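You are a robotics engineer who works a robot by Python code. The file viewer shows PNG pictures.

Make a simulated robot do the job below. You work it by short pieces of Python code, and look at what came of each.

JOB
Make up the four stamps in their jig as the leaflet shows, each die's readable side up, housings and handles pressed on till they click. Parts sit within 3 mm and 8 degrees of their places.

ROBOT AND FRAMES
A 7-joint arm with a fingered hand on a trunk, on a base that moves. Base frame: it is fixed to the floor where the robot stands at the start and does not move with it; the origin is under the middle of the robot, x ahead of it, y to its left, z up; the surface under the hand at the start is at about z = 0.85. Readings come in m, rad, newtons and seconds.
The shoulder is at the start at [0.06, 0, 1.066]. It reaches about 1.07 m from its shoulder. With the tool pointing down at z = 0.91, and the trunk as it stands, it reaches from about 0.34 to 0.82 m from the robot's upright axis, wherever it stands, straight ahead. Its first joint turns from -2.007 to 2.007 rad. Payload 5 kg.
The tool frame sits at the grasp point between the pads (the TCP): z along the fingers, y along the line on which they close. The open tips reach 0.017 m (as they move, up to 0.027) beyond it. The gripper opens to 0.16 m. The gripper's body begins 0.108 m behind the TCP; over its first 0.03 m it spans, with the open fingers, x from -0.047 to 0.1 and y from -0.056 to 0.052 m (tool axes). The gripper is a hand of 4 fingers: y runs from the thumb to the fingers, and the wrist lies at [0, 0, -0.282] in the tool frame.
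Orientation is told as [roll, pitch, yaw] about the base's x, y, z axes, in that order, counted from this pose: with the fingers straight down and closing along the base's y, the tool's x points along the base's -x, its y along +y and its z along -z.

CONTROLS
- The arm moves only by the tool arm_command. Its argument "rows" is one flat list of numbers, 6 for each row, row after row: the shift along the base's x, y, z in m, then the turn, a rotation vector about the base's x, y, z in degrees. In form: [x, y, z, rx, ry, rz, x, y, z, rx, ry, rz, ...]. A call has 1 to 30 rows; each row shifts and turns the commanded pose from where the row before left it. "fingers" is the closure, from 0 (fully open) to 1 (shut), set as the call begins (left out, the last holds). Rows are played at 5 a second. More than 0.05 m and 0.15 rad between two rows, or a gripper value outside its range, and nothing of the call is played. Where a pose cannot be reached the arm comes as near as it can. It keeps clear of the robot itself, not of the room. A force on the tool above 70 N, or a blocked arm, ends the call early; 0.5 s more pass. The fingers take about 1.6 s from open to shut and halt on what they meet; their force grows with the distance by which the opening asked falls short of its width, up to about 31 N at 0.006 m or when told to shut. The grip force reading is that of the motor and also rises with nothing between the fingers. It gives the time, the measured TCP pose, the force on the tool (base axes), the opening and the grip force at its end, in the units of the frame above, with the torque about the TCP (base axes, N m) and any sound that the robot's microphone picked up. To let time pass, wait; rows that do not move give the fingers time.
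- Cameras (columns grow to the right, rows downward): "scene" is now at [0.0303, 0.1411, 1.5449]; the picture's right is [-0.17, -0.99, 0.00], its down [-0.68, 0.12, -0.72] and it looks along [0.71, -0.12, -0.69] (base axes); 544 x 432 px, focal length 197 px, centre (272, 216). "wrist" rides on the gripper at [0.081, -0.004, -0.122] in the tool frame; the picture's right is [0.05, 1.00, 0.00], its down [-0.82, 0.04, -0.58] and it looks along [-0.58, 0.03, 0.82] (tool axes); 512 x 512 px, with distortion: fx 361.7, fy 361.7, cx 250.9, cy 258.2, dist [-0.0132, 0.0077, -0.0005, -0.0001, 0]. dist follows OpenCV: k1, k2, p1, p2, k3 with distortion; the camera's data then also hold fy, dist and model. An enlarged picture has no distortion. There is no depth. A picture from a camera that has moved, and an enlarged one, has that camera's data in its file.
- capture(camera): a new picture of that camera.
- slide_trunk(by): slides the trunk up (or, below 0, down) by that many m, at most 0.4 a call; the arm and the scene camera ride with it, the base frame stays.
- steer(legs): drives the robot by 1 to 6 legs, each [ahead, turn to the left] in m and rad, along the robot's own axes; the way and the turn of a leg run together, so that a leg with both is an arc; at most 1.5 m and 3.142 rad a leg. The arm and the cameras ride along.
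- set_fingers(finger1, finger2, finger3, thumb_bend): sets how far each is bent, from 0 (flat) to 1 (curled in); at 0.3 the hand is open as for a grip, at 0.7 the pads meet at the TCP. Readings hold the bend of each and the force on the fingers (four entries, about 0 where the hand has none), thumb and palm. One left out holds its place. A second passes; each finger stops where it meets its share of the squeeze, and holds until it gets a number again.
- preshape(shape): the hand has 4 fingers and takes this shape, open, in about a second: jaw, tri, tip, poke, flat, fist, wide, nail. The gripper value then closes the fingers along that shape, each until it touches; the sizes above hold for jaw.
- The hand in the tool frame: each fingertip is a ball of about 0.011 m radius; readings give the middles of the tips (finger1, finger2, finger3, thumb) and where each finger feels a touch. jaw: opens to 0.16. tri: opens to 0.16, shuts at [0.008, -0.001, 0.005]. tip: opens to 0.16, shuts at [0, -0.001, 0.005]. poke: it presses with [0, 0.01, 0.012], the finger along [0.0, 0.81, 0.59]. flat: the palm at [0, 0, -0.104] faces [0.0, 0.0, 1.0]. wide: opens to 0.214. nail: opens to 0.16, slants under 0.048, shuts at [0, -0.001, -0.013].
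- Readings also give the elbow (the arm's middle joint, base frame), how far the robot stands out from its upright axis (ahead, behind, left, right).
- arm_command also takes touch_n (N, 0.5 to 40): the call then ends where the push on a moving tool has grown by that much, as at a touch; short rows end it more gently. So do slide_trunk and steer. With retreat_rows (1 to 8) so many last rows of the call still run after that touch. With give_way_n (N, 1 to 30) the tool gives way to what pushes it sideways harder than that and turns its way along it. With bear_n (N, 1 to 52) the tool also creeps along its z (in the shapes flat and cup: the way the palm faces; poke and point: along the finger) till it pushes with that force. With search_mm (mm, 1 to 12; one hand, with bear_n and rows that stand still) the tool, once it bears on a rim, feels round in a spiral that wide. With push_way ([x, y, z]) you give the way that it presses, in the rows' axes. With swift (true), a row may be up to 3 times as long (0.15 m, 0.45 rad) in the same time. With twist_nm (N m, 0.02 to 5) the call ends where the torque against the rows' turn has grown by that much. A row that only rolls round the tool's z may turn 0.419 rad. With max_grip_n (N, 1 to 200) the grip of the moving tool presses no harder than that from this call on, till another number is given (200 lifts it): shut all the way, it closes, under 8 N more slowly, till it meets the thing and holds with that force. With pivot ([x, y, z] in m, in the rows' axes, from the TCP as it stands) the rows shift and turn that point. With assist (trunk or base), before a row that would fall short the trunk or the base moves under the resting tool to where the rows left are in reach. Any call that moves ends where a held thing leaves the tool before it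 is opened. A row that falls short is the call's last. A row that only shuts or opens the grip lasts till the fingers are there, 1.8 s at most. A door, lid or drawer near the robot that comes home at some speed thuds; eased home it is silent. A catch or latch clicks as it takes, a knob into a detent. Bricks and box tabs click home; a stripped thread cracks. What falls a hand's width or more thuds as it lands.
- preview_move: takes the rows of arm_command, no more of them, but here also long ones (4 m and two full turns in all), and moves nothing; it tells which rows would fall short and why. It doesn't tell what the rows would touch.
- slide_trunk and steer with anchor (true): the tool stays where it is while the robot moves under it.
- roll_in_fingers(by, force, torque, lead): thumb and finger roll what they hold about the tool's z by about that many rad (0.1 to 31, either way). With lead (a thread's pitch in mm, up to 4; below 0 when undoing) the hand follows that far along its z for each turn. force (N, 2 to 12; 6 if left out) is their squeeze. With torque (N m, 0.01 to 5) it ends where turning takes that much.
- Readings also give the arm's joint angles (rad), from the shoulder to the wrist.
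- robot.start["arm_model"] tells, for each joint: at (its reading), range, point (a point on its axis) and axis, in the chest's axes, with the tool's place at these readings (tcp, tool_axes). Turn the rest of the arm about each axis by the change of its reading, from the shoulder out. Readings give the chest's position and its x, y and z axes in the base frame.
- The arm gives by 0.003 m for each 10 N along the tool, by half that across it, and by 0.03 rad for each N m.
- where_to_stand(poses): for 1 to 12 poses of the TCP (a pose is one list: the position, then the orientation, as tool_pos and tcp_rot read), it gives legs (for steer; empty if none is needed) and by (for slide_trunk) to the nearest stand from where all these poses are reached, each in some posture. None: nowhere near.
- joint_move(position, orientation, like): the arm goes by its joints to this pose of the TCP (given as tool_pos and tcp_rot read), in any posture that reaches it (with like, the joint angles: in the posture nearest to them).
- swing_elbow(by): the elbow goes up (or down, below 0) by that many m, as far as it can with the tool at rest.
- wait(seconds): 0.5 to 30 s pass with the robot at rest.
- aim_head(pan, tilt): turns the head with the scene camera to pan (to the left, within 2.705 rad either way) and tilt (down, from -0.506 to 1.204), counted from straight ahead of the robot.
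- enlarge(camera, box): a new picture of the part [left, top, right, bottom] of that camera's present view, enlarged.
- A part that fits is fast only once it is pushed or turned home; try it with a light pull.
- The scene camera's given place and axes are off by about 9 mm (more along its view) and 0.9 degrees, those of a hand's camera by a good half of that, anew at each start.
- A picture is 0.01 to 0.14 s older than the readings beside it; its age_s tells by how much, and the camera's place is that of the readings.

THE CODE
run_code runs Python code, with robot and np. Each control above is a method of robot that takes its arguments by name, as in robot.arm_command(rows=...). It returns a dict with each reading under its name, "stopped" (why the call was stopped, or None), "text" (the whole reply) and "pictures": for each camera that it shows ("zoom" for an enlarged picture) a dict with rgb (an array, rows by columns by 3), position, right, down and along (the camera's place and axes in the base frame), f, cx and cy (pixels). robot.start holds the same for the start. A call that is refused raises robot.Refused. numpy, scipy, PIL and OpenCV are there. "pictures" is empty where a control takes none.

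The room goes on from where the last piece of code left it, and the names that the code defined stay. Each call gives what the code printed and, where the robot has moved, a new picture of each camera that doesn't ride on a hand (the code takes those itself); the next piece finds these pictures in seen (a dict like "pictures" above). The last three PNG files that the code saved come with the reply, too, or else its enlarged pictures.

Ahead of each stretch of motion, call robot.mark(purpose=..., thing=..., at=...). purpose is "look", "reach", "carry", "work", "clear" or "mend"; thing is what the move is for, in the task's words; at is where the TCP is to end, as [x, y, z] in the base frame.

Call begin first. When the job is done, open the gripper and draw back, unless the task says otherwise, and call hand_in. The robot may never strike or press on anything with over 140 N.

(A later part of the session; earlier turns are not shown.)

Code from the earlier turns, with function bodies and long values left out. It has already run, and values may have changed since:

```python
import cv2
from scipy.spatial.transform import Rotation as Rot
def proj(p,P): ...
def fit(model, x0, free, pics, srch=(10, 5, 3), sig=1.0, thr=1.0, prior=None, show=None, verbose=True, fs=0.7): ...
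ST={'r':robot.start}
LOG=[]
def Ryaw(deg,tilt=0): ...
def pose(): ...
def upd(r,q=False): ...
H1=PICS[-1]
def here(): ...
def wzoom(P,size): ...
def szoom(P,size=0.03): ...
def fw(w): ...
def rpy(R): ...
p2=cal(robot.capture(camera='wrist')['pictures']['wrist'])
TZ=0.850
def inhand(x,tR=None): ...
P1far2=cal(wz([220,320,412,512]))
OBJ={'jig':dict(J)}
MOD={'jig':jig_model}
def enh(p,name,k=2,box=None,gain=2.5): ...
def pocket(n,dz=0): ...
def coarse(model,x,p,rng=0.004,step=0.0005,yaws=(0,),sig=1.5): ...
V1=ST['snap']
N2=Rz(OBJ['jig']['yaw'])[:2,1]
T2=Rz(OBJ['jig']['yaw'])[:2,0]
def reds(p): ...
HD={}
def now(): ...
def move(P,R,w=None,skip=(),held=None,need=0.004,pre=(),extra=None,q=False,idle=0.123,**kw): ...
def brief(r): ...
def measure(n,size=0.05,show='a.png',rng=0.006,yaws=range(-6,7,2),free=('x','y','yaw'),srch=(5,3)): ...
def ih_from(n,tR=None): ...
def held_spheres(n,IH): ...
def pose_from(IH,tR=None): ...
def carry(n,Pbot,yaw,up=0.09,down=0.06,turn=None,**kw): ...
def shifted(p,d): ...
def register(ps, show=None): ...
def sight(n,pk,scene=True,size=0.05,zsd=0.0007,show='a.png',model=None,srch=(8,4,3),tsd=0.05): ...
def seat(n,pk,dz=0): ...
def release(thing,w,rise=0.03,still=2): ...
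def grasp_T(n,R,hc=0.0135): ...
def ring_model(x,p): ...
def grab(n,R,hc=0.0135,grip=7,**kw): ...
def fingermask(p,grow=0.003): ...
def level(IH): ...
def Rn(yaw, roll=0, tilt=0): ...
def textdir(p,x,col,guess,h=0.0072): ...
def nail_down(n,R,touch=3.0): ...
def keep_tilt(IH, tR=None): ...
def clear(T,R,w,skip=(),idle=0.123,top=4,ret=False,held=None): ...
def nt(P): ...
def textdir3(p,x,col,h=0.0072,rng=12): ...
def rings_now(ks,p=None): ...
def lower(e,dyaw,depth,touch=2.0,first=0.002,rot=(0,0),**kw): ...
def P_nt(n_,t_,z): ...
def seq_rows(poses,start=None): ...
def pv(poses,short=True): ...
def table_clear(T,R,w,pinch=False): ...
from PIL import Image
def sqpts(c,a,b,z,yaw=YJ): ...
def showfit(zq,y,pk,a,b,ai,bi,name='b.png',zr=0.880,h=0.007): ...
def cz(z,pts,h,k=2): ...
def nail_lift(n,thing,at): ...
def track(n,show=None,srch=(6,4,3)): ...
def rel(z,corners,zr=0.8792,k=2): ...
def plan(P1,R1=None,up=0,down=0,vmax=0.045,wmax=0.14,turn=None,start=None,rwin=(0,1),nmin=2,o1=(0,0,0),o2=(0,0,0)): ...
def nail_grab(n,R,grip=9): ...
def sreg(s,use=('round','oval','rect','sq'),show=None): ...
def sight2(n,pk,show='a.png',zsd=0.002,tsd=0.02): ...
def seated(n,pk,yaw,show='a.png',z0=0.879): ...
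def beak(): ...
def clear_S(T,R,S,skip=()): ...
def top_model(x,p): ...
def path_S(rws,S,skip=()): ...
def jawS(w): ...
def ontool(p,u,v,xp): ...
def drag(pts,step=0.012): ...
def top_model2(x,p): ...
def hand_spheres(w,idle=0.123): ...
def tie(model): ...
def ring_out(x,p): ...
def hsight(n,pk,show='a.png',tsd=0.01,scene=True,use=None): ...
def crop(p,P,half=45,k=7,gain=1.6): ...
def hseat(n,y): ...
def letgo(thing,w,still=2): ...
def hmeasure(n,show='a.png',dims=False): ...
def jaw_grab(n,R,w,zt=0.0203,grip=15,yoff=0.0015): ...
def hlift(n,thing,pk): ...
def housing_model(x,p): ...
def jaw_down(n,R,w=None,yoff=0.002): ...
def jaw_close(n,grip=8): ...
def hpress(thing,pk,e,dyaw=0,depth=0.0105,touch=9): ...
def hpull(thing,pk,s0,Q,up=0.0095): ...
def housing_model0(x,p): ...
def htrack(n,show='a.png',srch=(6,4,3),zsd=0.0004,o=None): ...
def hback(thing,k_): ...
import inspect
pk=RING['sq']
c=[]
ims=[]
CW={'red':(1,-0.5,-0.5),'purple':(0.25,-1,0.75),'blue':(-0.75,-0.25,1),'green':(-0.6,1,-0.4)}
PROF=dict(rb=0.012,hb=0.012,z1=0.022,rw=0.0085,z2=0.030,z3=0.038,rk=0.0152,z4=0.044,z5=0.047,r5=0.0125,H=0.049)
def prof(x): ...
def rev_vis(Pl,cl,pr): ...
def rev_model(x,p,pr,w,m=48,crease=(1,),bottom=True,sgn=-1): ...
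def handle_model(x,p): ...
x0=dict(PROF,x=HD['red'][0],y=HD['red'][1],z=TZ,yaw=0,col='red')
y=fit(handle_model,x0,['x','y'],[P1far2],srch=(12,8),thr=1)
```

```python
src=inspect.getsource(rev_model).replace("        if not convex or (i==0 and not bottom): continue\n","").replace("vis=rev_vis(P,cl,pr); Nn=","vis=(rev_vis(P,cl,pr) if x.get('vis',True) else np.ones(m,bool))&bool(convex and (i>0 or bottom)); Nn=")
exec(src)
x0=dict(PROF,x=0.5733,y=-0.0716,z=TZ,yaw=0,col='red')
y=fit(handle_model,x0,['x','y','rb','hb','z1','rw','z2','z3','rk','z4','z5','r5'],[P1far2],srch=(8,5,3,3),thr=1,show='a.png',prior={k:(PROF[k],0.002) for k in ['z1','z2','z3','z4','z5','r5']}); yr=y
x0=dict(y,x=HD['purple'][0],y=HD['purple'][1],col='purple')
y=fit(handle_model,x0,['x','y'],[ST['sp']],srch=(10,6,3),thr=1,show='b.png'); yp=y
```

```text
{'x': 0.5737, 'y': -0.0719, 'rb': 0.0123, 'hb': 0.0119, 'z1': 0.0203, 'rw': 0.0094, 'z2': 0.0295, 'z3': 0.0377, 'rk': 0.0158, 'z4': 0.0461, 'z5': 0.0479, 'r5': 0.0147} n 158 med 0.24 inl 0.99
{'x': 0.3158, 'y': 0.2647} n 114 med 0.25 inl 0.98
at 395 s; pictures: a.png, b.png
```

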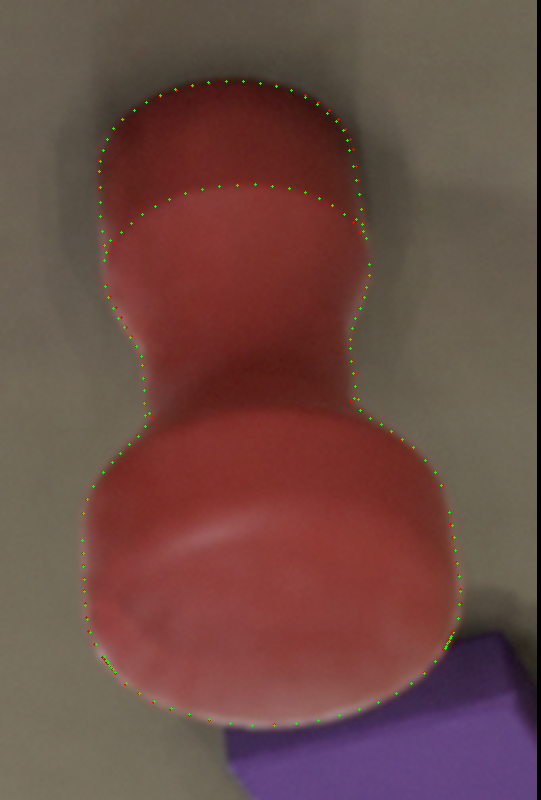

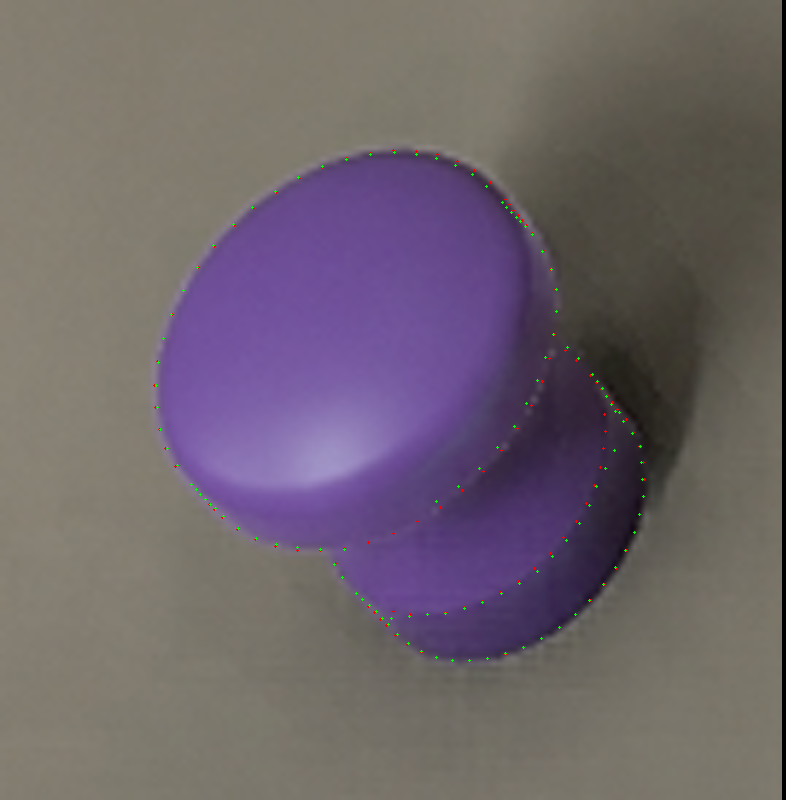

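```python
PROF.update(rb=0.0124,hb=0.012,z1=0.0203,rw=0.0094,z2=0.0295,z3=0.0377,rk=0.0158,z4=0.0461,z5=0.0479,r5=0.0147,H=0.049)
HD['red']=np.array([0.5737,-0.0719,0.899]); HD['purple']=np.array([0.3158,0.2647,0.899]); HD['blue'][2]=HD['green'][2]=0.899
def peg_model(x,p):
    pr=np.array([(0,x['rp']),(x['hp']-x['cp'],x['rp']),(x['hp'],x['rp']-x['cp'])])
    return [c[:4] for c in rev_model(x,p,pr,None,m=32,crease=(),sgn=0)]
z=fingermask(wzoom(pk+[0,0,0.02],0.045),0.001)
x0=dict(OBJ['h_sq'],z=0.8752,sg=0,sb=0); y=fit(MOD['h_sq'],x0,['x','y','yaw','a','b'],[z],srch=(10,6,4,3),thr=0.7,show='a.png')
x1=dict(x=y['x'],y=y['y'],z=0.8906,yaw=0,rp=0.007,hp=0.011,cp=0.001)
y1=fit(peg_model,x1,['x','y','rp','hp'],[z],srch=(8,5,3),thr=0.7,show='b.png')
d=np.array([y1['x']-y['x'],y1['y']-y['y']]); print('peg off n,t',d@N2*1000,d@T2*1000)
for k in OBJ: print(k,{a:(round(float(b),4) if isinstance(b,(float,np.floating)) else b) for a,b in OBJ[k].items()})
```

```text
{'x': 0.395, 'y': 0.0222, 'yaw': 0.3684, 'a': 0.0236, 'b': 0.0243} n 123 med 0.41 inl 0.7
{'x': 0.3953, 'y': 0.0229, 'rp': 0.0065, 'hp': 0.0132} n 41 med 0.4 inl 0.88
peg off n,t 0.48580349530396033 -0.5418970064375116
jig {'x': 0.4187, 'y': 0.0919, 'z': 0.8665, 'yaw': -1.2027, 'rh': 0.0056, 'c': 0.0014, 'w': 0.0047, 'A': 0.1051, 'B': 0.09, 'roundu': -0.0554, 'roundv': 0.0457, 'rounda': 0.0244, 'roundb': 0.0243, 'ovalu': 0.0517, 'ovalv': 0.0457, 'ovala': 0.0324, 'ovalb': 0.0224, 'rectu': -0.0525, 'rectv': -0.0465, 'recta': 0.0335, 'rectb': 0.0165, 'squ': 0.0548, 'sqv': -0.0465, 'sqa': 0.0215, 'sqb': 0.0215, 'pu': -0.0002, 'pv': 0.0007, '_med': 0.1035, '_n': 608}
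pad_rect {'k': 'r', 'x': 0.3572, 'y': 0.1239, 'z': 0.878, 'yaw': -1.2027, 'a': 0.0288, 'b': 0.0117, 'h': 0.0084, 'col': [-1, 1, 0], '_med': 0.8891, '_n': 64}
pad_sq {'k': 'r', 'x': 0.3952, 'y': 0.0242, 'z': 0.878, 'yaw': -1.2027, 'a': 0.0167, 'b': 0.0167, 'h': 0.0084, 'col': [0.2, -1.2, 1], '_med': 0.3993, '_n': 64}
pad_oval {'k': 'e', 'x': 0.4787, 'y': 0.0597, 'z': 0.878, 'yaw': -1.2027, 'a': 0.0278, 'b': 0.0178, 'h': 0.0084, 'col': [-0.7, -0.3, 1], '_med': 0.4031, '_n': 61}
die_sq {'k': 'r', 'x': 0.3952, 'y': 0.0242, 'z': 0.8675, 'yaw': -1.2027, 'a': 0.0171, 'b': 0.0171, 'h': 0.0062, 'col': None, '_med': 0.5023, '_n': 80}
die_round {'k': 'e', 'x': 0.4415, 'y': 0.1609, 'z': 0.8685, 'yaw': -1.2027, 'a': 0.02, 'b': 0.02, 'h': 0.0062, 'col': None, '_med': 0.1873, '_n': 76}
die_oval {'k': 'e', 'x': 0.4805, 'y': 0.0602, 'z': 0.8685, 'yaw': -1.2027, 'a': 0.028, 'b': 0.018, 'h': 0.0062, 'col': None, '_med': 0.367, '_n': 71}
ring_round {'k': 'e', 'x': 0.4418, 'y': 0.1602, 'z': 0.8665, 'yaw': -1.2027, 'a': 0.0236, 'b': 0.0236, 'h': 0.0135, 'col': None, 'w': 0.003, 'l': 0.0066, '_med': 0.4792, '_n': 92, 'bot': False}
ring_rect {'k': 'r', 'x': 0.3574, 'y': 0.1239, 'z': 0.8665, 'yaw': -1.2046, 'a': 0.033, 'b': 0.0156, 'h': 0.0135, 'col': None, 'w': 0.003, 'l': 0.0066, '_med': 0.1391, '_n': 116, 'bot': False}
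ring_sq {'k': 'r', 'x': 0.3953, 'y': 0.0243, 'z': 0.8665, 'yaw': -1.203, 'a': 0.0206, 'b': 0.0206, 'h': 0.0135, 'col': None, 'w': 0.003, 'l': 0.0066, '_med': 0.1458, '_n': 96, 'bot': False}
die_rect {'k': 'r', 'x': 0.3572, 'y': 0.1239, 'z': 0.8685, 'yaw': -1.2027, 'a': 0.029, 'b': 0.012, 'h': 0.0062, 'col': None, '_med': 0.338, '_n': 80}
h_rect {'k': 'r', 'x': 0.3567, 'y': 0.1242, 'z': 0.8755, 'yaw': -1.2027, 'a': 0.0363, 'b': 0.0193, 'h': 0.0133, 'col': None, '_med': 0.2267, '_n': 120, 'c': 0.0021}
h_sq {'k': 'r', 'x': 0.3954, 'y': 0.0241, 'z': 0.8755, 'yaw': 0.3675, 'a': 0.0244, 'b': 0.0244, 'h': 0.0133, 'col': None, '_med': 0.1676, '_n': 144, 'c': 0.0021}
h_oval {'k': 'e', 'x': 0.4799, 'y': 0.0601, 'z': 0.8755, 'yaw': -1.2027, 'a': 0.0353, 'b': 0.0253, 'h': 0.0133, 'col': None, '_med': 0.2005, '_n': 78, 'c': 0.0021}
h_round {'k': 'e', 'x': 0.442, 'y': 0.1604, 'z': 0.8755, 'yaw': -0.0081, 'a': 0.0273, 'b': 0.0273, 'h': 0.0133, 'col': None, '_med': 0.1701, '_n': 71, 'c': 0.0021}
ring_oval {'k': 'e', 'a': 0.0315, 'b': 0.0218, 'h': 0.0135, 'w': 0.003, 'l': 0.0066, 'x': 0.4806, 'y': 0.0602, 'z': 0.8665, 'yaw': -1.1994, 'bot': False, '_med': 0.1716, '_n': 125}
pad_round {'k': 'e', 'x': 0.4412, 'y': 0.1597, 'z': 0.878, 'yaw': 0.0, 'a': 0.0198, 'b': 0.0198, 'h': 0.0084, 'col': [1, -0.8, -0.2], '_med': 0.499, '_n': 62}
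stand {'k': 'r', 'x': 0.568, 'y': 0.4775, 'z': 0.85, 'yaw': 0.6632, 'a': 0.094, 'b': 0.208, 'h': 0.005}
block {'k': 'r', 'x': 0.595, 'y': 0.518, 'z': 0.85, 'yaw': 0.6632, 'a': 0.04, 'b': 0.145, 'h': 0.2}
at 395 s; pictures: a.png, b.png
```

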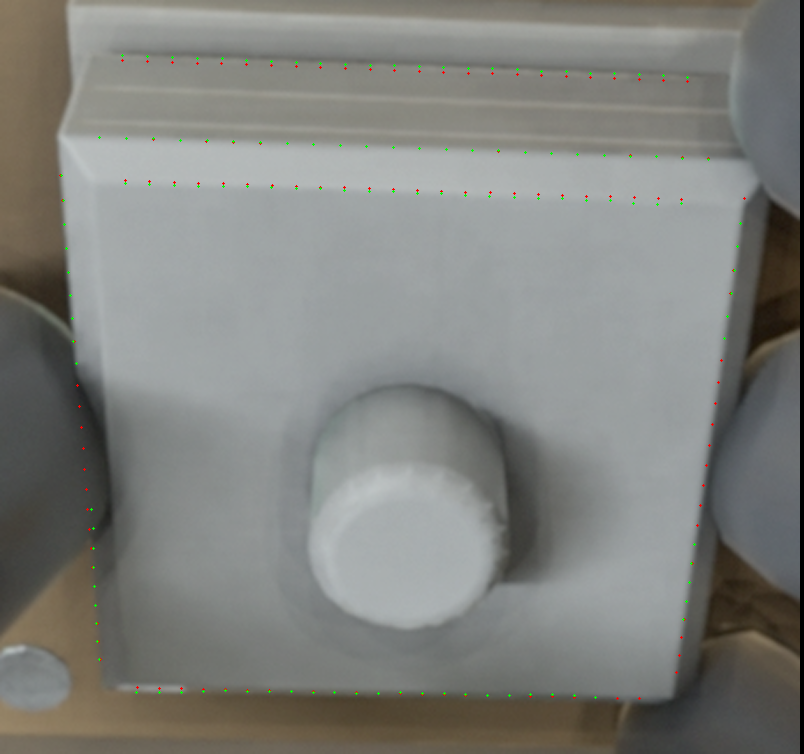

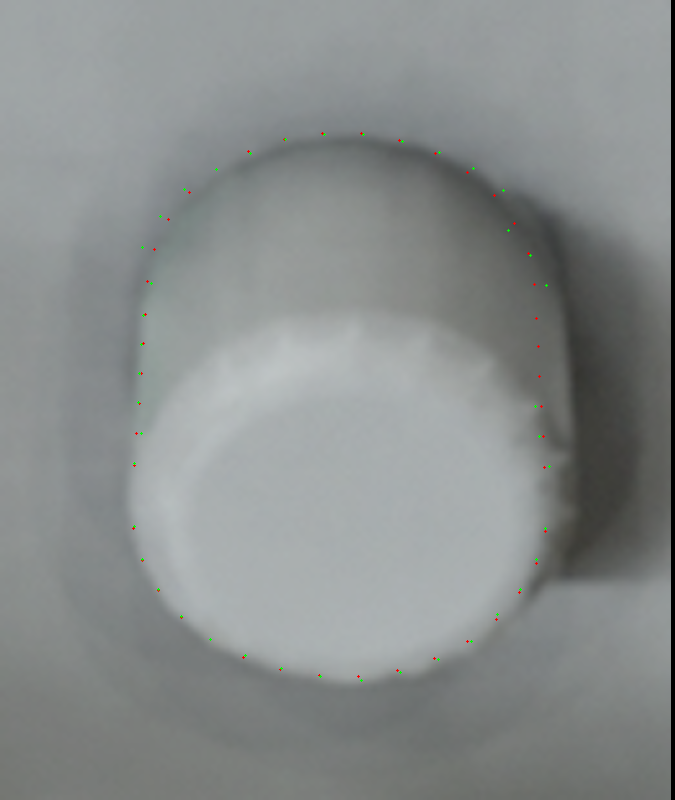

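```python
letgo('square grey housing',0.06)
col='red'; R=Ryaw(np.radians(-159),0) 
print(np.degrees(rpy(R)))
T=np.r_[HD[col][:2],0.932]
robot.mark(purpose='reach',thing='red handle',at=[float(T[0]),float(T[1]),0.8775])
r=move(T,R,skip=['h_sq'],pre=[0,0,0.008,0,0,0, 0,0,0.015,0,0,0],up=0.04,down=0.02,need=0.003,rwin=(0.05,1))
clear(now()[0],R,0.16)
```

```text
time_s=395.9 tool_pos=[0.3972, 0.0237, 0.8935] tcp_rot=[0.011, -0.023, -1.201] ft_force=[1.2, 0.0, 0.6] width=0.0588 finger_force=0.1 finger forces=[0.0, 0.0, 0.0, 0.1, 0.0, 0.1]  
   > mean force: [0.0, 0.07, 0.6]
[ 0.          0.         -2.77507351]
13 rows, path clear: h_oval 9, ring_sq 10, pad_sq 11
time_s=398.9 tool_pos=[0.574, -0.0721, 0.9313] tcp_rot=[0.004, -0.003, -0.053] ft_force=[-0.3, 0.7, 0.4] width=0.0588 finger_force=0.1 finger forces=[0.0, 0.0, 0.0, 0.1, 0.0, 0.0]  
clear: h_oval 48, jig 48, pad_oval 54, ring_oval 55
at 399 s; pictures: scene
```

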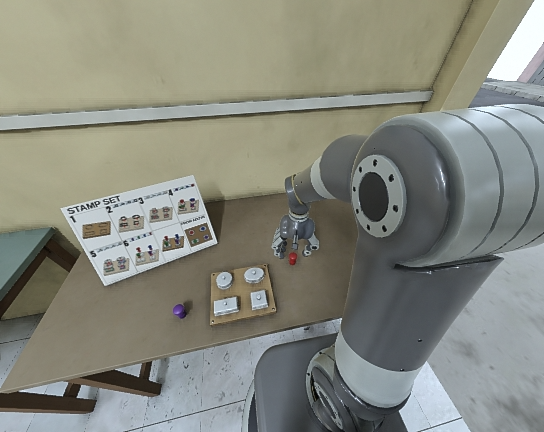

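```python
r=upd(robot.preshape(shape='tip'))
def hfind(col,show='a.png'):
    x0=dict(PROF,x=HD[col][0],y=HD[col][1],z=TZ,yaw=0,col=col); z=fingermask(wzoom(HD[col]-[0,0,0.024],0.042),0.001)
    y=fit(handle_model,x0,['x','y'],[z],srch=(30,15,8),thr=1,verbose=False)
    y=fit(handle_model,y,['x','y','z'],[z],srch=(6,4,3),thr=1,show=show,prior={'z':(TZ,0.0003)})
    t,_=here(); t2,_=pose(); d=(t2-t)/2
    print('moved mm',((np.array([y['x'],y['y']])-HD[col][:2])*1000).round(1),'read-cam',((t2-t)*1000).round(1)); HD[col][:2]=np.array([y['x'],y['y']])+d[:2]; return y
y=hfind('red')
for psi in (-3,-15,-30): 
    print(psi,end=' '); clear(np.r_[HD['red'][:2],0.8775],Ryaw(psi,0),0.045,skip=['red'],idle=0.123); clear(np.r_[HD['red'][:2],0.8775],Ryaw(psi,0),0.02,skip=['red'],idle=0.095)
s=szoom(pocket('round')*0.5+pocket('sq')*0.5+[0,0,0.02],0.1); ST['sjig']=s; enh(s,'b.png',gain=1.0)
```

```text
time_s=399.8 tool_pos=[0.5738, -0.072, 0.9315] tcp_rot=[0.004, -0.002, -0.053] ft_force=[0.0, 0.6, 1.5] width=0.1602 finger_force=0.1 finger forces=[0.0, 0.0, 0.1, 0.0, 0.0, 0.0]  
{'x': 0.5745, 'y': -0.072, 'z': 0.8501} n 109 med 0.4 inl 0.92
moved mm [ 0.8 -0.1] read-cam [-0.2  0.6 -0.7]
-3 clear: jig 20, h_oval 33, ring_oval 37, pad_oval 41
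clear: jig -1, h_oval 32, ring_oval 36, die_oval 39
-15 clear: jig 40, h_oval 58, ring_oval 62, pad_oval 67
clear: jig 19, h_oval 53, ring_oval 56, die_oval 58
-30 clear: jig 67, handle blue 67, h_oval 88, ring_oval 93
clear: jig 45, handle blue 66, h_oval 78, ring_oval 81
at 400 s; pictures: scene, a.png, b.png
```

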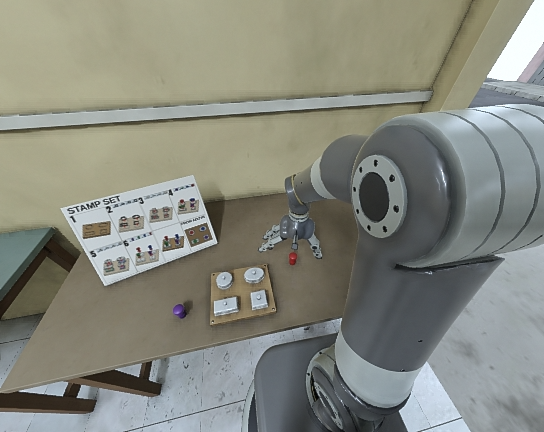

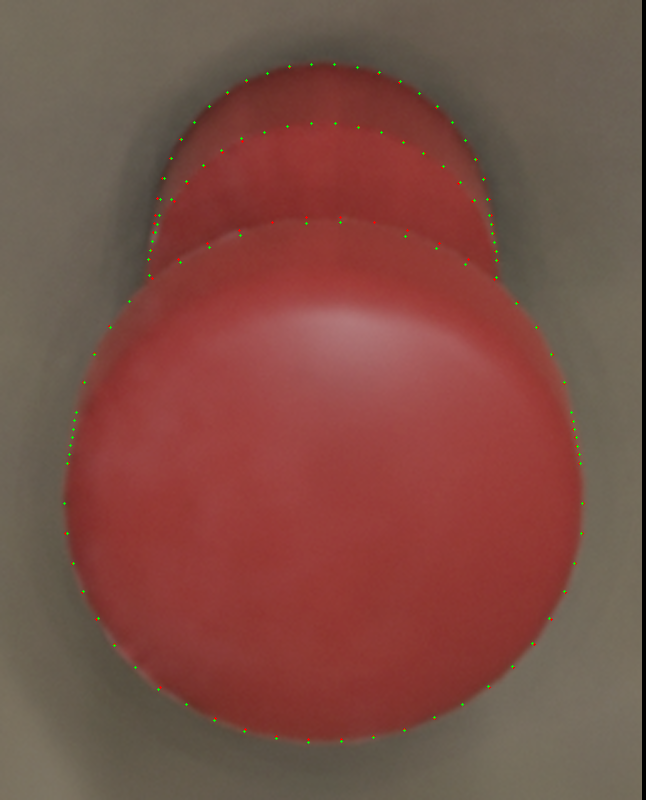

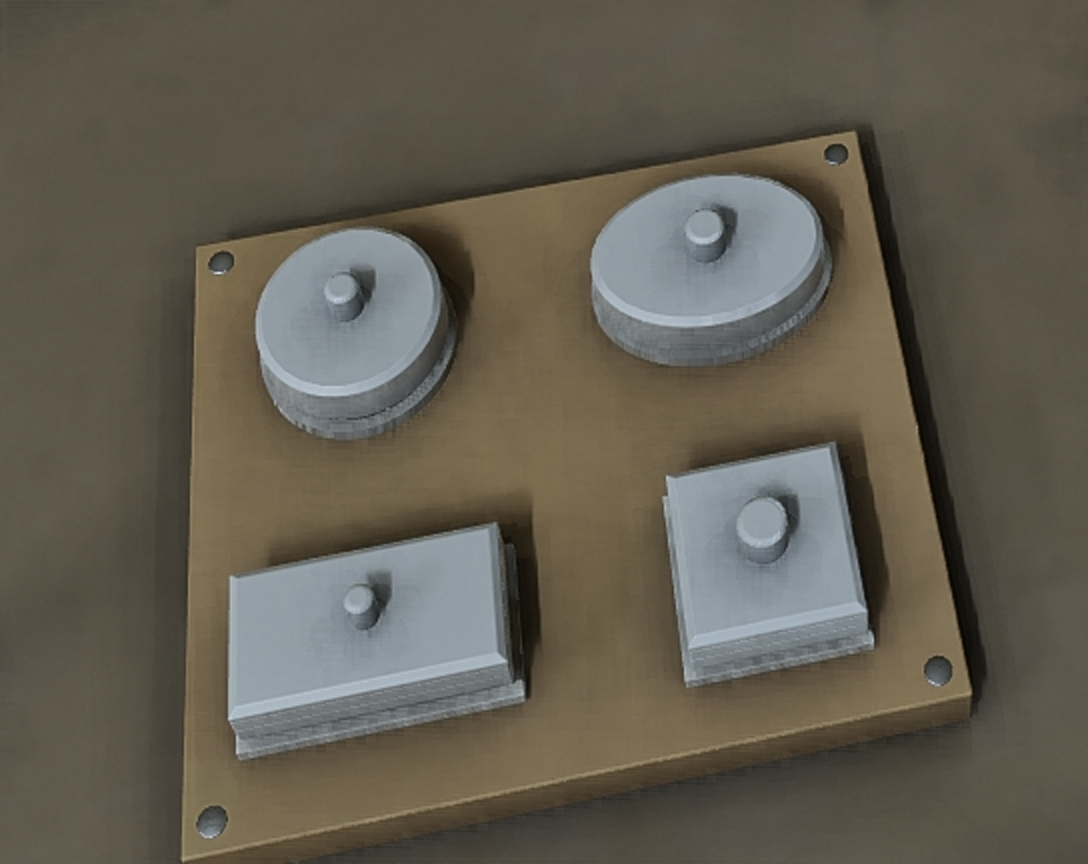

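```python
ims=[]
for k_ in ('round','oval','rect','sq'):
    nn='h_'+k_; s=szoom(pocket(k_)+[0,0,0.015],0.045); s=sreg(s)
    x0=dict(OBJ[nn],z=0.8752,sg=0,sb=0)
    y=fit(MOD[nn],x0,['x','y']+([] if k_=='round' else ['yaw']),[s],srch=(3,2,2),thr=0.7,show='t.png')
    d=np.array([y['x'],y['y']])-pocket(k_)[:2]; print(k_,'off n,t',(d@N2*1000).round(2),(d@T2*1000).round(2))
    ims.append(np.array(Image.open('t.png').resize((600,600))))
    ST['hs_'+k_]=y
Image.fromarray(np.vstack([np.hstack(ims[:2]),np.hstack(ims[2:])])).save('a.png')
import os; os.remove('t.png')
```

```text
scene register mm [0.1 0.1 0. ] n 214 med 0.45
{'x': 0.4427, 'y': 0.1603} n 150 med 0.42 inl 0.95
round off n,t 1.26 0.09
scene register mm [-0.   0.1  0. ] n 204 med 0.3
{'x': 0.4798, 'y': 0.06, 'yaw': -1.2308} n 154 med 0.49 inl 0.98
oval off n,t -0.15 -0.03
scene register mm [0.  0.1 0. ] n 218 med 0.35
{'x': 0.3577, 'y': 0.1249, 'yaw': -1.1978} n 120 med 0.31 inl 0.96
rect off n,t 1.41 -0.36
scene register mm [0. 0. 0.] n 231 med 0.37
{'x': 0.3958, 'y': 0.024, 'yaw': 0.3729} n 142 med 0.34 inl 0.93
sq off n,t 0.69 0.25
at 400 s; pictures: a.png
```

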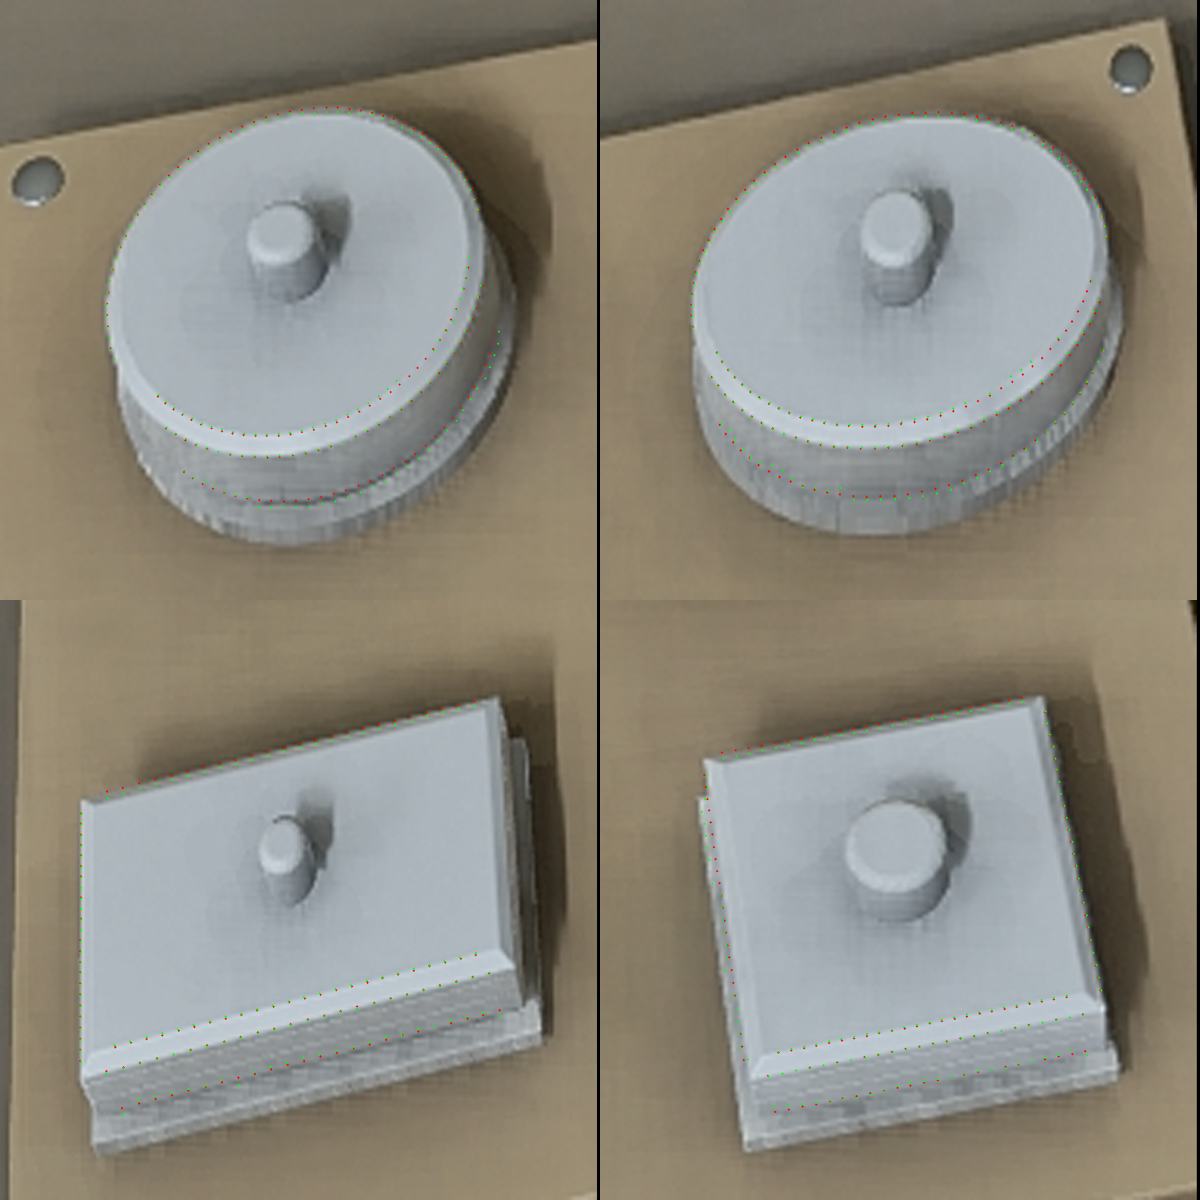

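```python
for k_ in ('round','oval','rect','sq'):
    y=ST['hs_'+k_]; c=np.array([y['x'],y['y']])-0.0005*N2; OBJ['h_'+k_].update(x=c[0],y=c[1],yaw=y['yaw'])
def hdown(col,psi,z=0.883,w=0.044):
    R=Ryaw(psi,0); T=np.r_[HD[col][:2],z]+R@[0,0.0012,0]
    return move(T,R,w=w,skip=[col],down=0.02,vmax=0.012,need=0.004,rwin=(0,0.9),nmin=5)
r=hdown('red',-33)
y=hfind('red'); print(r['fingertips']); ih=inhand(dict(y,yaw=0))
```

```text
7 rows, path clear: h_oval 61, handle blue 61, jig 66
time_s=401.7 tool_pos=[0.5752, -0.0698, 0.8846] tcp_rot=[-0.002, 0.002, -0.575] ft_force=[0.5, -0.4, 0.4] width=0.0605 finger_force=0.1 finger forces=[0.0, 0.1, 0.0, 0.0, 0.0, 0.0]  
{'x': 0.575, 'y': -0.0711, 'z': 0.8501} n 127 med 0.4 inl 1.0
moved mm [0.6 0.6] read-cam [0.2 0.2 0.7]
[[0.0297, 0.1242, -0.0145], [0.0, 0.0341, 0.0058], [-0.0299, 0.1255, -0.0151], [-0.0003, -0.0495, 0.0054]]
in hand [-0.6 -0.9 33.9] rot [ 0.  -0.1 32.9]
at 402 s; pictures: scene, a.png
```

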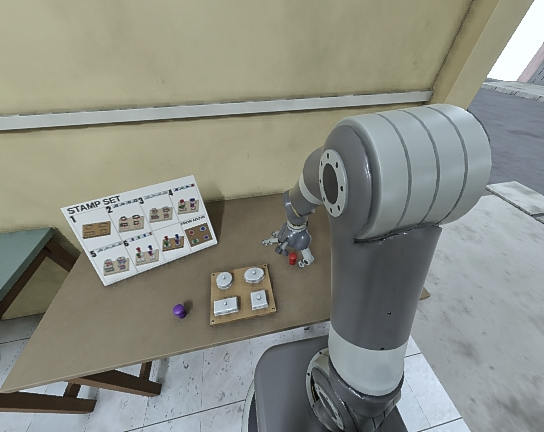

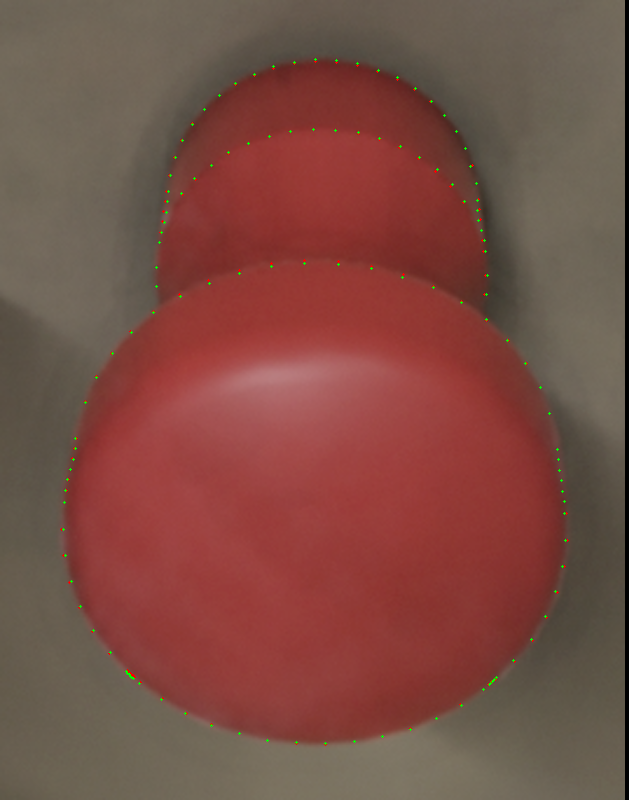

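```python
def hgrip(col,y,zt=0.8778,grip=12):
    t,R=here(); o=R.T@(np.array([y['x'],y['y'],y['z']+0.0225])-t); e=R@np.array([o[0],o[1]+0.0012,0]); dz=zt-now()[0][2]
    r=upd(robot.arm_command(rows=[float(a) for a in [e[0],e[1],dz*0.6,0,0,0, 0,0,dz*0.4,0,0,0, 0,0,0,0,0,0]],fingers=fw(0.028)))
    print(r['fingertips'])
    r=upd(robot.arm_command(rows=[0]*18,fingers=1.0,max_grip_n=grip))
    if r['finger_force']<0.6*grip: r=upd(robot.arm_command(rows=[0]*12))
    print(r['fingertips']); return r
def kfit(col,x0,show='a.png',zsd=0.0004,tsd=0.05,srch=(10,6,4,3)):
    z=fingermask(wzoom(np.array([x0['x'],x0['y'],x0['z']+0.025]),0.04),0.0005); ST['z']=z
    x0=dict(PROF,col=col,**x0); x0.setdefault('rx',0.); x0.setdefault('ry',0.); x0['yaw']=0
    y=fit(handle_model,x0,['x','y','z','rx','ry'],[z],srch=srch,thr=1,show=show,prior={'z':(x0['z'],zsd),'rx':(x0['rx'],tsd),'ry':(x0['ry'],tsd)})
    return y
r=hgrip('red',y)
y=kfit('red',dict(x=HD['red'][0],y=HD['red'][1],z=TZ)); ST['IH']=inhand(y); Image.fromarray(ST['snap']['rgb']).resize((1024,1024)).save('b.png')
```

```text
time_s=403.1 tool_pos=[0.5758, -0.0699, 0.8756] tcp_rot=[0.0, 0.003, -0.575] ft_force=[0.4, 0.2, 0.0] width=0.0274 finger_force=0.1 finger forces=[0.1, 0.1, 0.1, 0.0, 0.1, 0.0]  
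[[0.0304, 0.1209, -0.011], [-0.0001, 0.0214, 0.0042], [-0.0303, 0.1209, -0.0112], [-0.0002, -0.0263, 0.0044]]
time_s=404.8 tool_pos=[0.5758, -0.0699, 0.8758] tcp_rot=[0.0, 0.001, -0.575] ft_force=[-0.5, -0.2, 1.3] width=0.0144 finger_force=12.1 finger forces=[0.0, 10.6, 0.1, 0.1, 11.0, 0.0]  
   > mean force: [0.29, -0.03, 0.36]
   > touch: [-, [0.0006, 0.0102, 0.0089], -, [0.0005, -0.0102, 0.0065]]
[[0.0305, 0.1069, -0.0015], [0.0, 0.0178, 0.0059], [-0.0301, 0.1056, -0.0016], [0.0001, -0.0182, 0.003]]
{'x': 0.5758, 'y': -0.0708, 'z': 0.8501, 'rx': -0.0247, 'ry': 0.0181} n 87 med 0.29 inl 1.0
in hand [ 0.7  0.1 26.7] rot [-1.4  0.9 32.9]
at 405 s; pictures: scene, a.png, b.png
```

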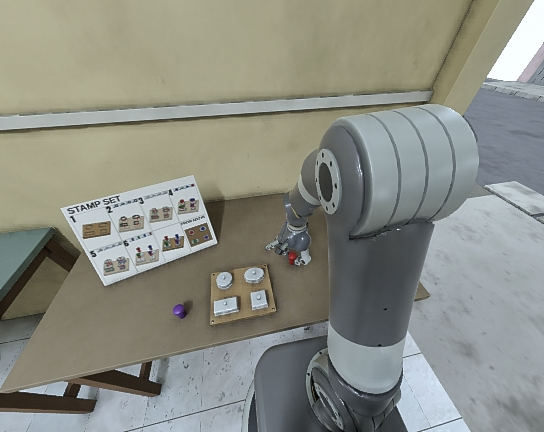

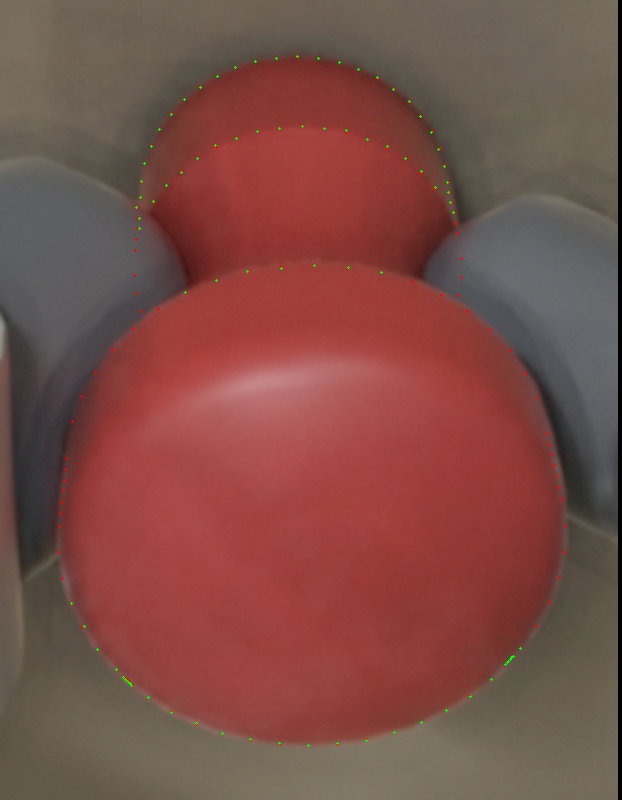

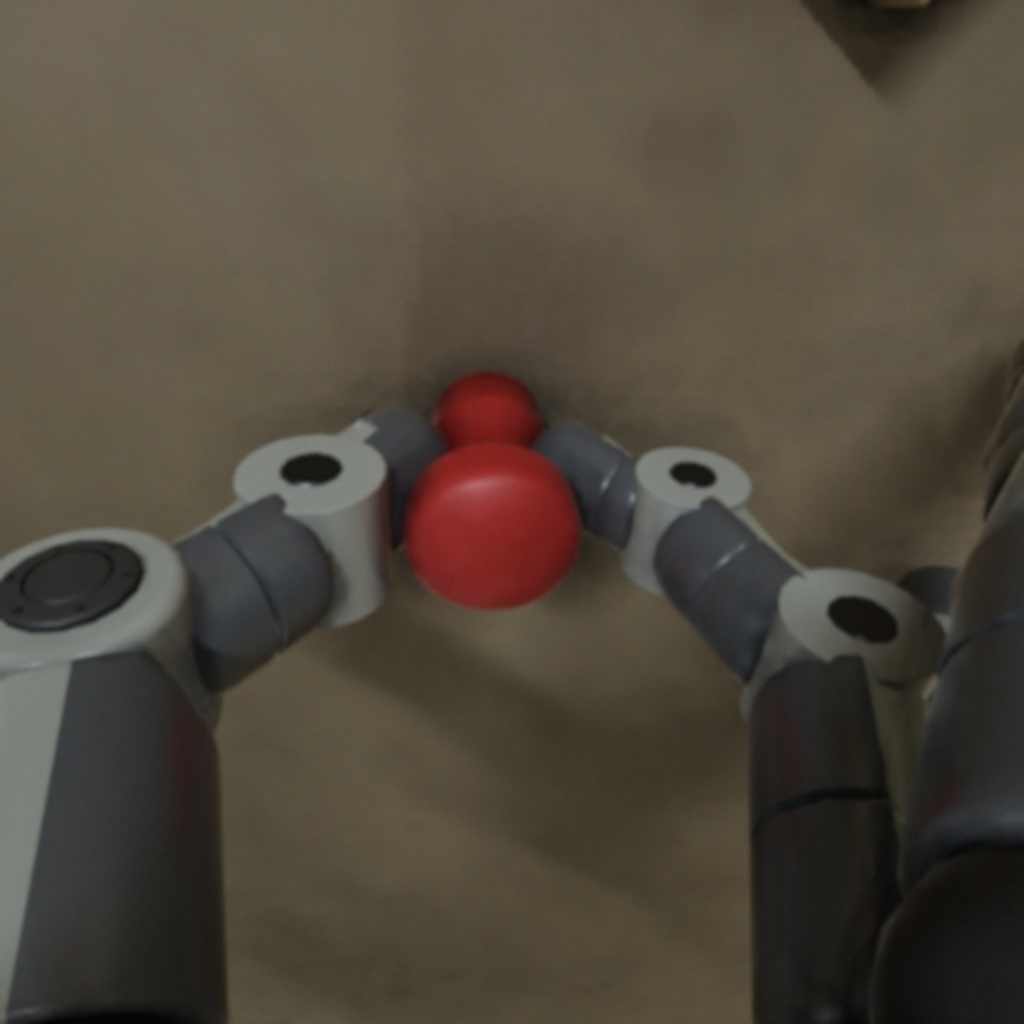

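```python
def ktrack(col,**kw):
    x=pose_from(ST['IH'],here()); y=kfit(col,{k:x[k] for k in ('x','y','z','rx','ry')},**kw); ST['IH']=inhand(y); return y
def klift(col,k_):
    robot.mark(purpose='carry',thing=col+' handle',at=[float(OBJ['h_'+k_]['x']),float(OBJ['h_'+k_]['y']),0.92])
    r=upd(robot.arm_command(rows=[0,0,0.003,0,0,0, 0,0,0.008,0,0,0, 0,0,0.012,0,0,0])); print(r['fingertips']); return ktrack(col)
y=klift('red','round')
```

```text
time_s=405.9 tool_pos=[0.5773, -0.0691, 0.899] tcp_rot=[0.0, 0.001, -0.575] ft_force=[0.1, 0.9, -0.5] width=0.0143 finger_force=12.3 finger forces=[0.0, 10.4, 0.0, 0.1, 10.8, 0.1]  
   > touch: [-, [0.0011, 0.0111, 0.0087], -, [0.0, -0.01, 0.0073]]
[[0.0308, 0.0954, 0.0037], [0.0, 0.0178, 0.0059], [-0.031, 0.0971, 0.0037], [0.0001, -0.0182, 0.003]]
{'x': 0.5762, 'y': -0.0704, 'z': 0.8724, 'rx': -0.0285, 'ry': 0.0232} n 87 med 0.25 inl 0.99
in hand [ 0.9  0.1 26.8] rot [-1.5  1.3 32.8]
at 406 s; pictures: scene, a.png
```

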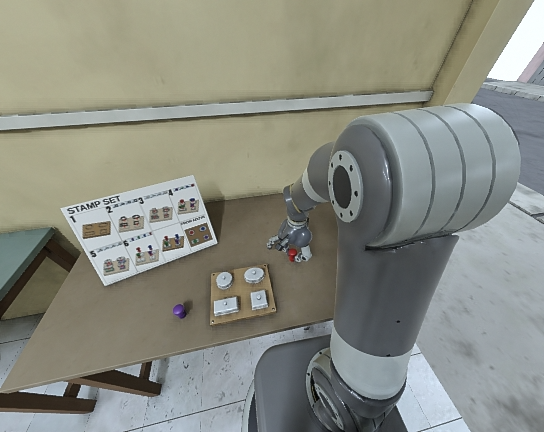

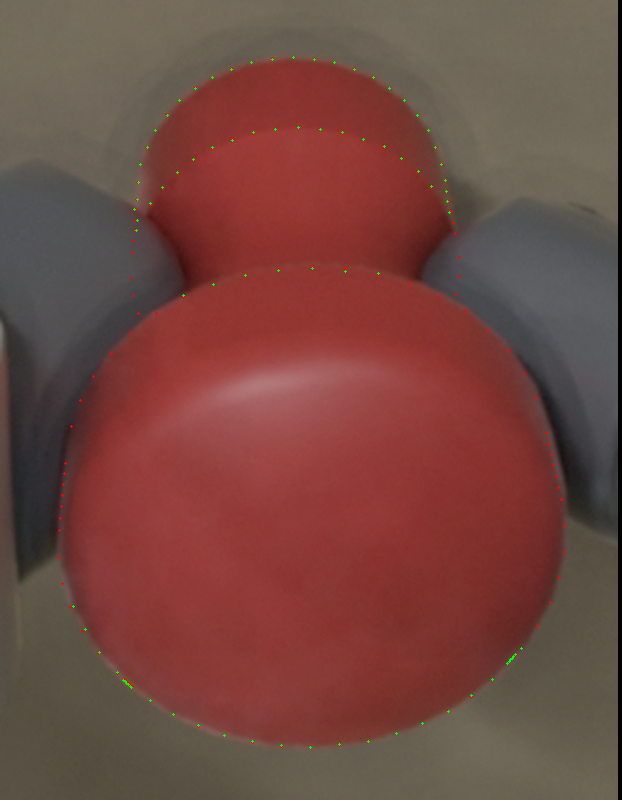

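```python
def kheld(IH):
    P=[[0.009*np.cos(a),0.009*np.sin(a),0.0035,0.0036] for a in np.linspace(0,2*np.pi,10,endpoint=False)]+[[0,0,0.012,0.012],[0,0,0.036,0.016]]; P=np.array(P)
    return np.c_[P[:,:3]@IH[1].T+IH[0],P[:,3]]
def ktool(P,psi,IH):
    R=Ryaw(psi,0); a=R@IH[1][:,2]; v=np.cross(a,[0,0,1.]); R=Rot.from_rotvec(v/np.linalg.norm(v)*np.arcsin(np.linalg.norm(v))).as_matrix()@R
    return np.array(P)-R@IH[0],R
def hullmask(q,x,grow=0.0015):
    pr=prof(x); Rm=Rot.from_rotvec([x['rx'],x['ry'],0]).as_matrix(); th=np.linspace(0,2*np.pi,24); m=q['mask'].astype(np.uint8)
    C=[proj(q,np.c_[(r_+grow)*np.cos(th),(r_+grow)*np.sin(th),0*th+z_]@Rm.T+[x['x'],x['y'],x['z']]) for z_,r_ in pr]
    for a,b in zip(C,C[1:]): cv2.fillConvexPoly(m,cv2.convexHull(np.r_[a,b].astype(np.int32)),0)
    return m>0
def ksight(col,k_,scene=True):
    nn='h_'+k_; H=dict(OBJ[nn],z=0.8755,sg=0,sb=0); c=np.array([H['x'],H['y'],0.8909]); x=pose_from(ST['IH'],here()); x0=dict(PROF,col=col,yaw=0,**{k:x[k] for k in ('x','y','z','rx','ry')})
    z=fingermask(wzoom(c+[0,0,0.015],0.052),0.001); pics=[z]
    if scene: s=szoom(c+[0,0,0.012],0.04); s['reading']=LOG[-1]; pics.append(fingermask(s,0.001))
    out=[]; ims=[]
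    for q in pics:
        m0=q['mask']; q['mask']=hullmask(q,x0,0.003)
        h=fit(MOD[nn],coarse(lambda x,p:[(a,b,-1,v&p['mask'][tuple(np.clip(proj(p,a).round().astype(int),0,np.array(p['mask'].shape[::-1])-1).T[::-1])]) for a,b,_,v in MOD[nn](x,p)[:1]+MOD[nn](x,p)[3:]],H,q,0.003,0.0003),['x','y'],[q],srch=(4,3) if q is z else (3,2),thr=0.7,show='t.png'); ims.append(np.array(Image.open('t.png').convert('RGB')))
        q['mask']=m0; d=np.array([H['x']-h['x'],H['y']-h['y'],0]); out.append(shifted(q,d)); print('shift mm',(d*1000).round(1))
        if q is z: dw=d
    os.remove('t.png'); Image.fromarray(np.hstack([cv2.resize(i,(int(i.shape[1]*600/i.shape[0]),600)) for i in ims])).save('b.png')
    x0['x']+=dw[0]; x0['y']+=dw[1]
    y=fit(handle_model,x0,['x','y','z','rx','ry'],out[:1],srch=(8,5,3),thr=1,prior={'z':(x0['z'],0.0002),'rx':(x0['rx'],0.03),'ry':(x0['ry'],0.03)},show='a.png'); e=c[:2]-[y['x'],y['y']]
    print('wrist e mm',(e*1000).round(2),'bottom over housing',round((y['z']-c[2])*1000,1),'tilt',np.degrees([y['rx'],y['ry']]).round(1))
    if scene:
        y=fit(handle_model,y,['x','y','z','rx','ry'],out,srch=(5,3,3),thr=1,show='a.png'); e=c[:2]-[y['x'],y['y']]
        print('stereo e mm',(e*1000).round(2),'bottom over housing',round((y['z']-c[2])*1000,1),'tilt',np.degrees([y['rx'],y['ry']]).round(1))
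    t,R=here(); ST['tR']=(t+dw,R); ST['pics']=out; ST['y']=y; return e,y
def kcarry(col,k_,psi,zb=0.910,**kw):
    H=OBJ['h_'+k_]; T,R=ktool([H['x'],H['y'],zb],psi,ST['IH']); print(T,np.degrees(rpy(R)))
    return move(T,R,skip=[col],held=kheld(ST['IH']),need=0.003,**kw)
r=kcarry('red','round',-100,up=0.055,down=0.035,vmax=0.035,rwin=(0.05,0.9))
e,y=ksight('red','round')
```

```text
[0.44108367 0.15957655 0.93676455] [   1.92930485   -0.29634793 -100.0049899 ]
12 rows, path clear: h_round 10, pad_round 24, h_oval 27
time_s=408.8 tool_pos=[0.439, 0.1576, 0.9363] tcp_rot=[0.03, -0.003, -1.748] ft_force=[-0.5, -0.2, 0.5] width=0.0145 finger_force=12.0 finger forces=[0.0, 10.2, 0.1, 0.0, 10.6, 0.0]  
   > touch: [-, [0.0011, 0.0106, 0.0089], -, [0.0001, -0.0104, 0.0065]]
{'x': 0.4432, 'y': 0.1589} n 87 med 0.67 inl 0.94
shift mm [-0.9  1.2  0. ]
{'x': 0.4426, 'y': 0.1602} n 116 med 0.23 inl 0.88
shift mm [-0.4 -0.   0. ]
{'x': 0.44, 'y': 0.1588, 'z': 0.9109, 'rx': 0.0004, 'ry': 0.0027} n 85 med 0.21 inl 0.99
wrist e mm [2.22 1.34] bottom over housing 20.0 tilt [0.  0.2]
{'x': 0.44, 'y': 0.1586, 'z': 0.9105, 'rx': 0.0042, 'ry': 0.0026} n 157 med 0.35 inl 0.9
stereo e mm [2.25 1.51] bottom over housing 19.6 tilt [0.2 0.2]
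at 409 s; pictures: scene, b.png, a.png
```

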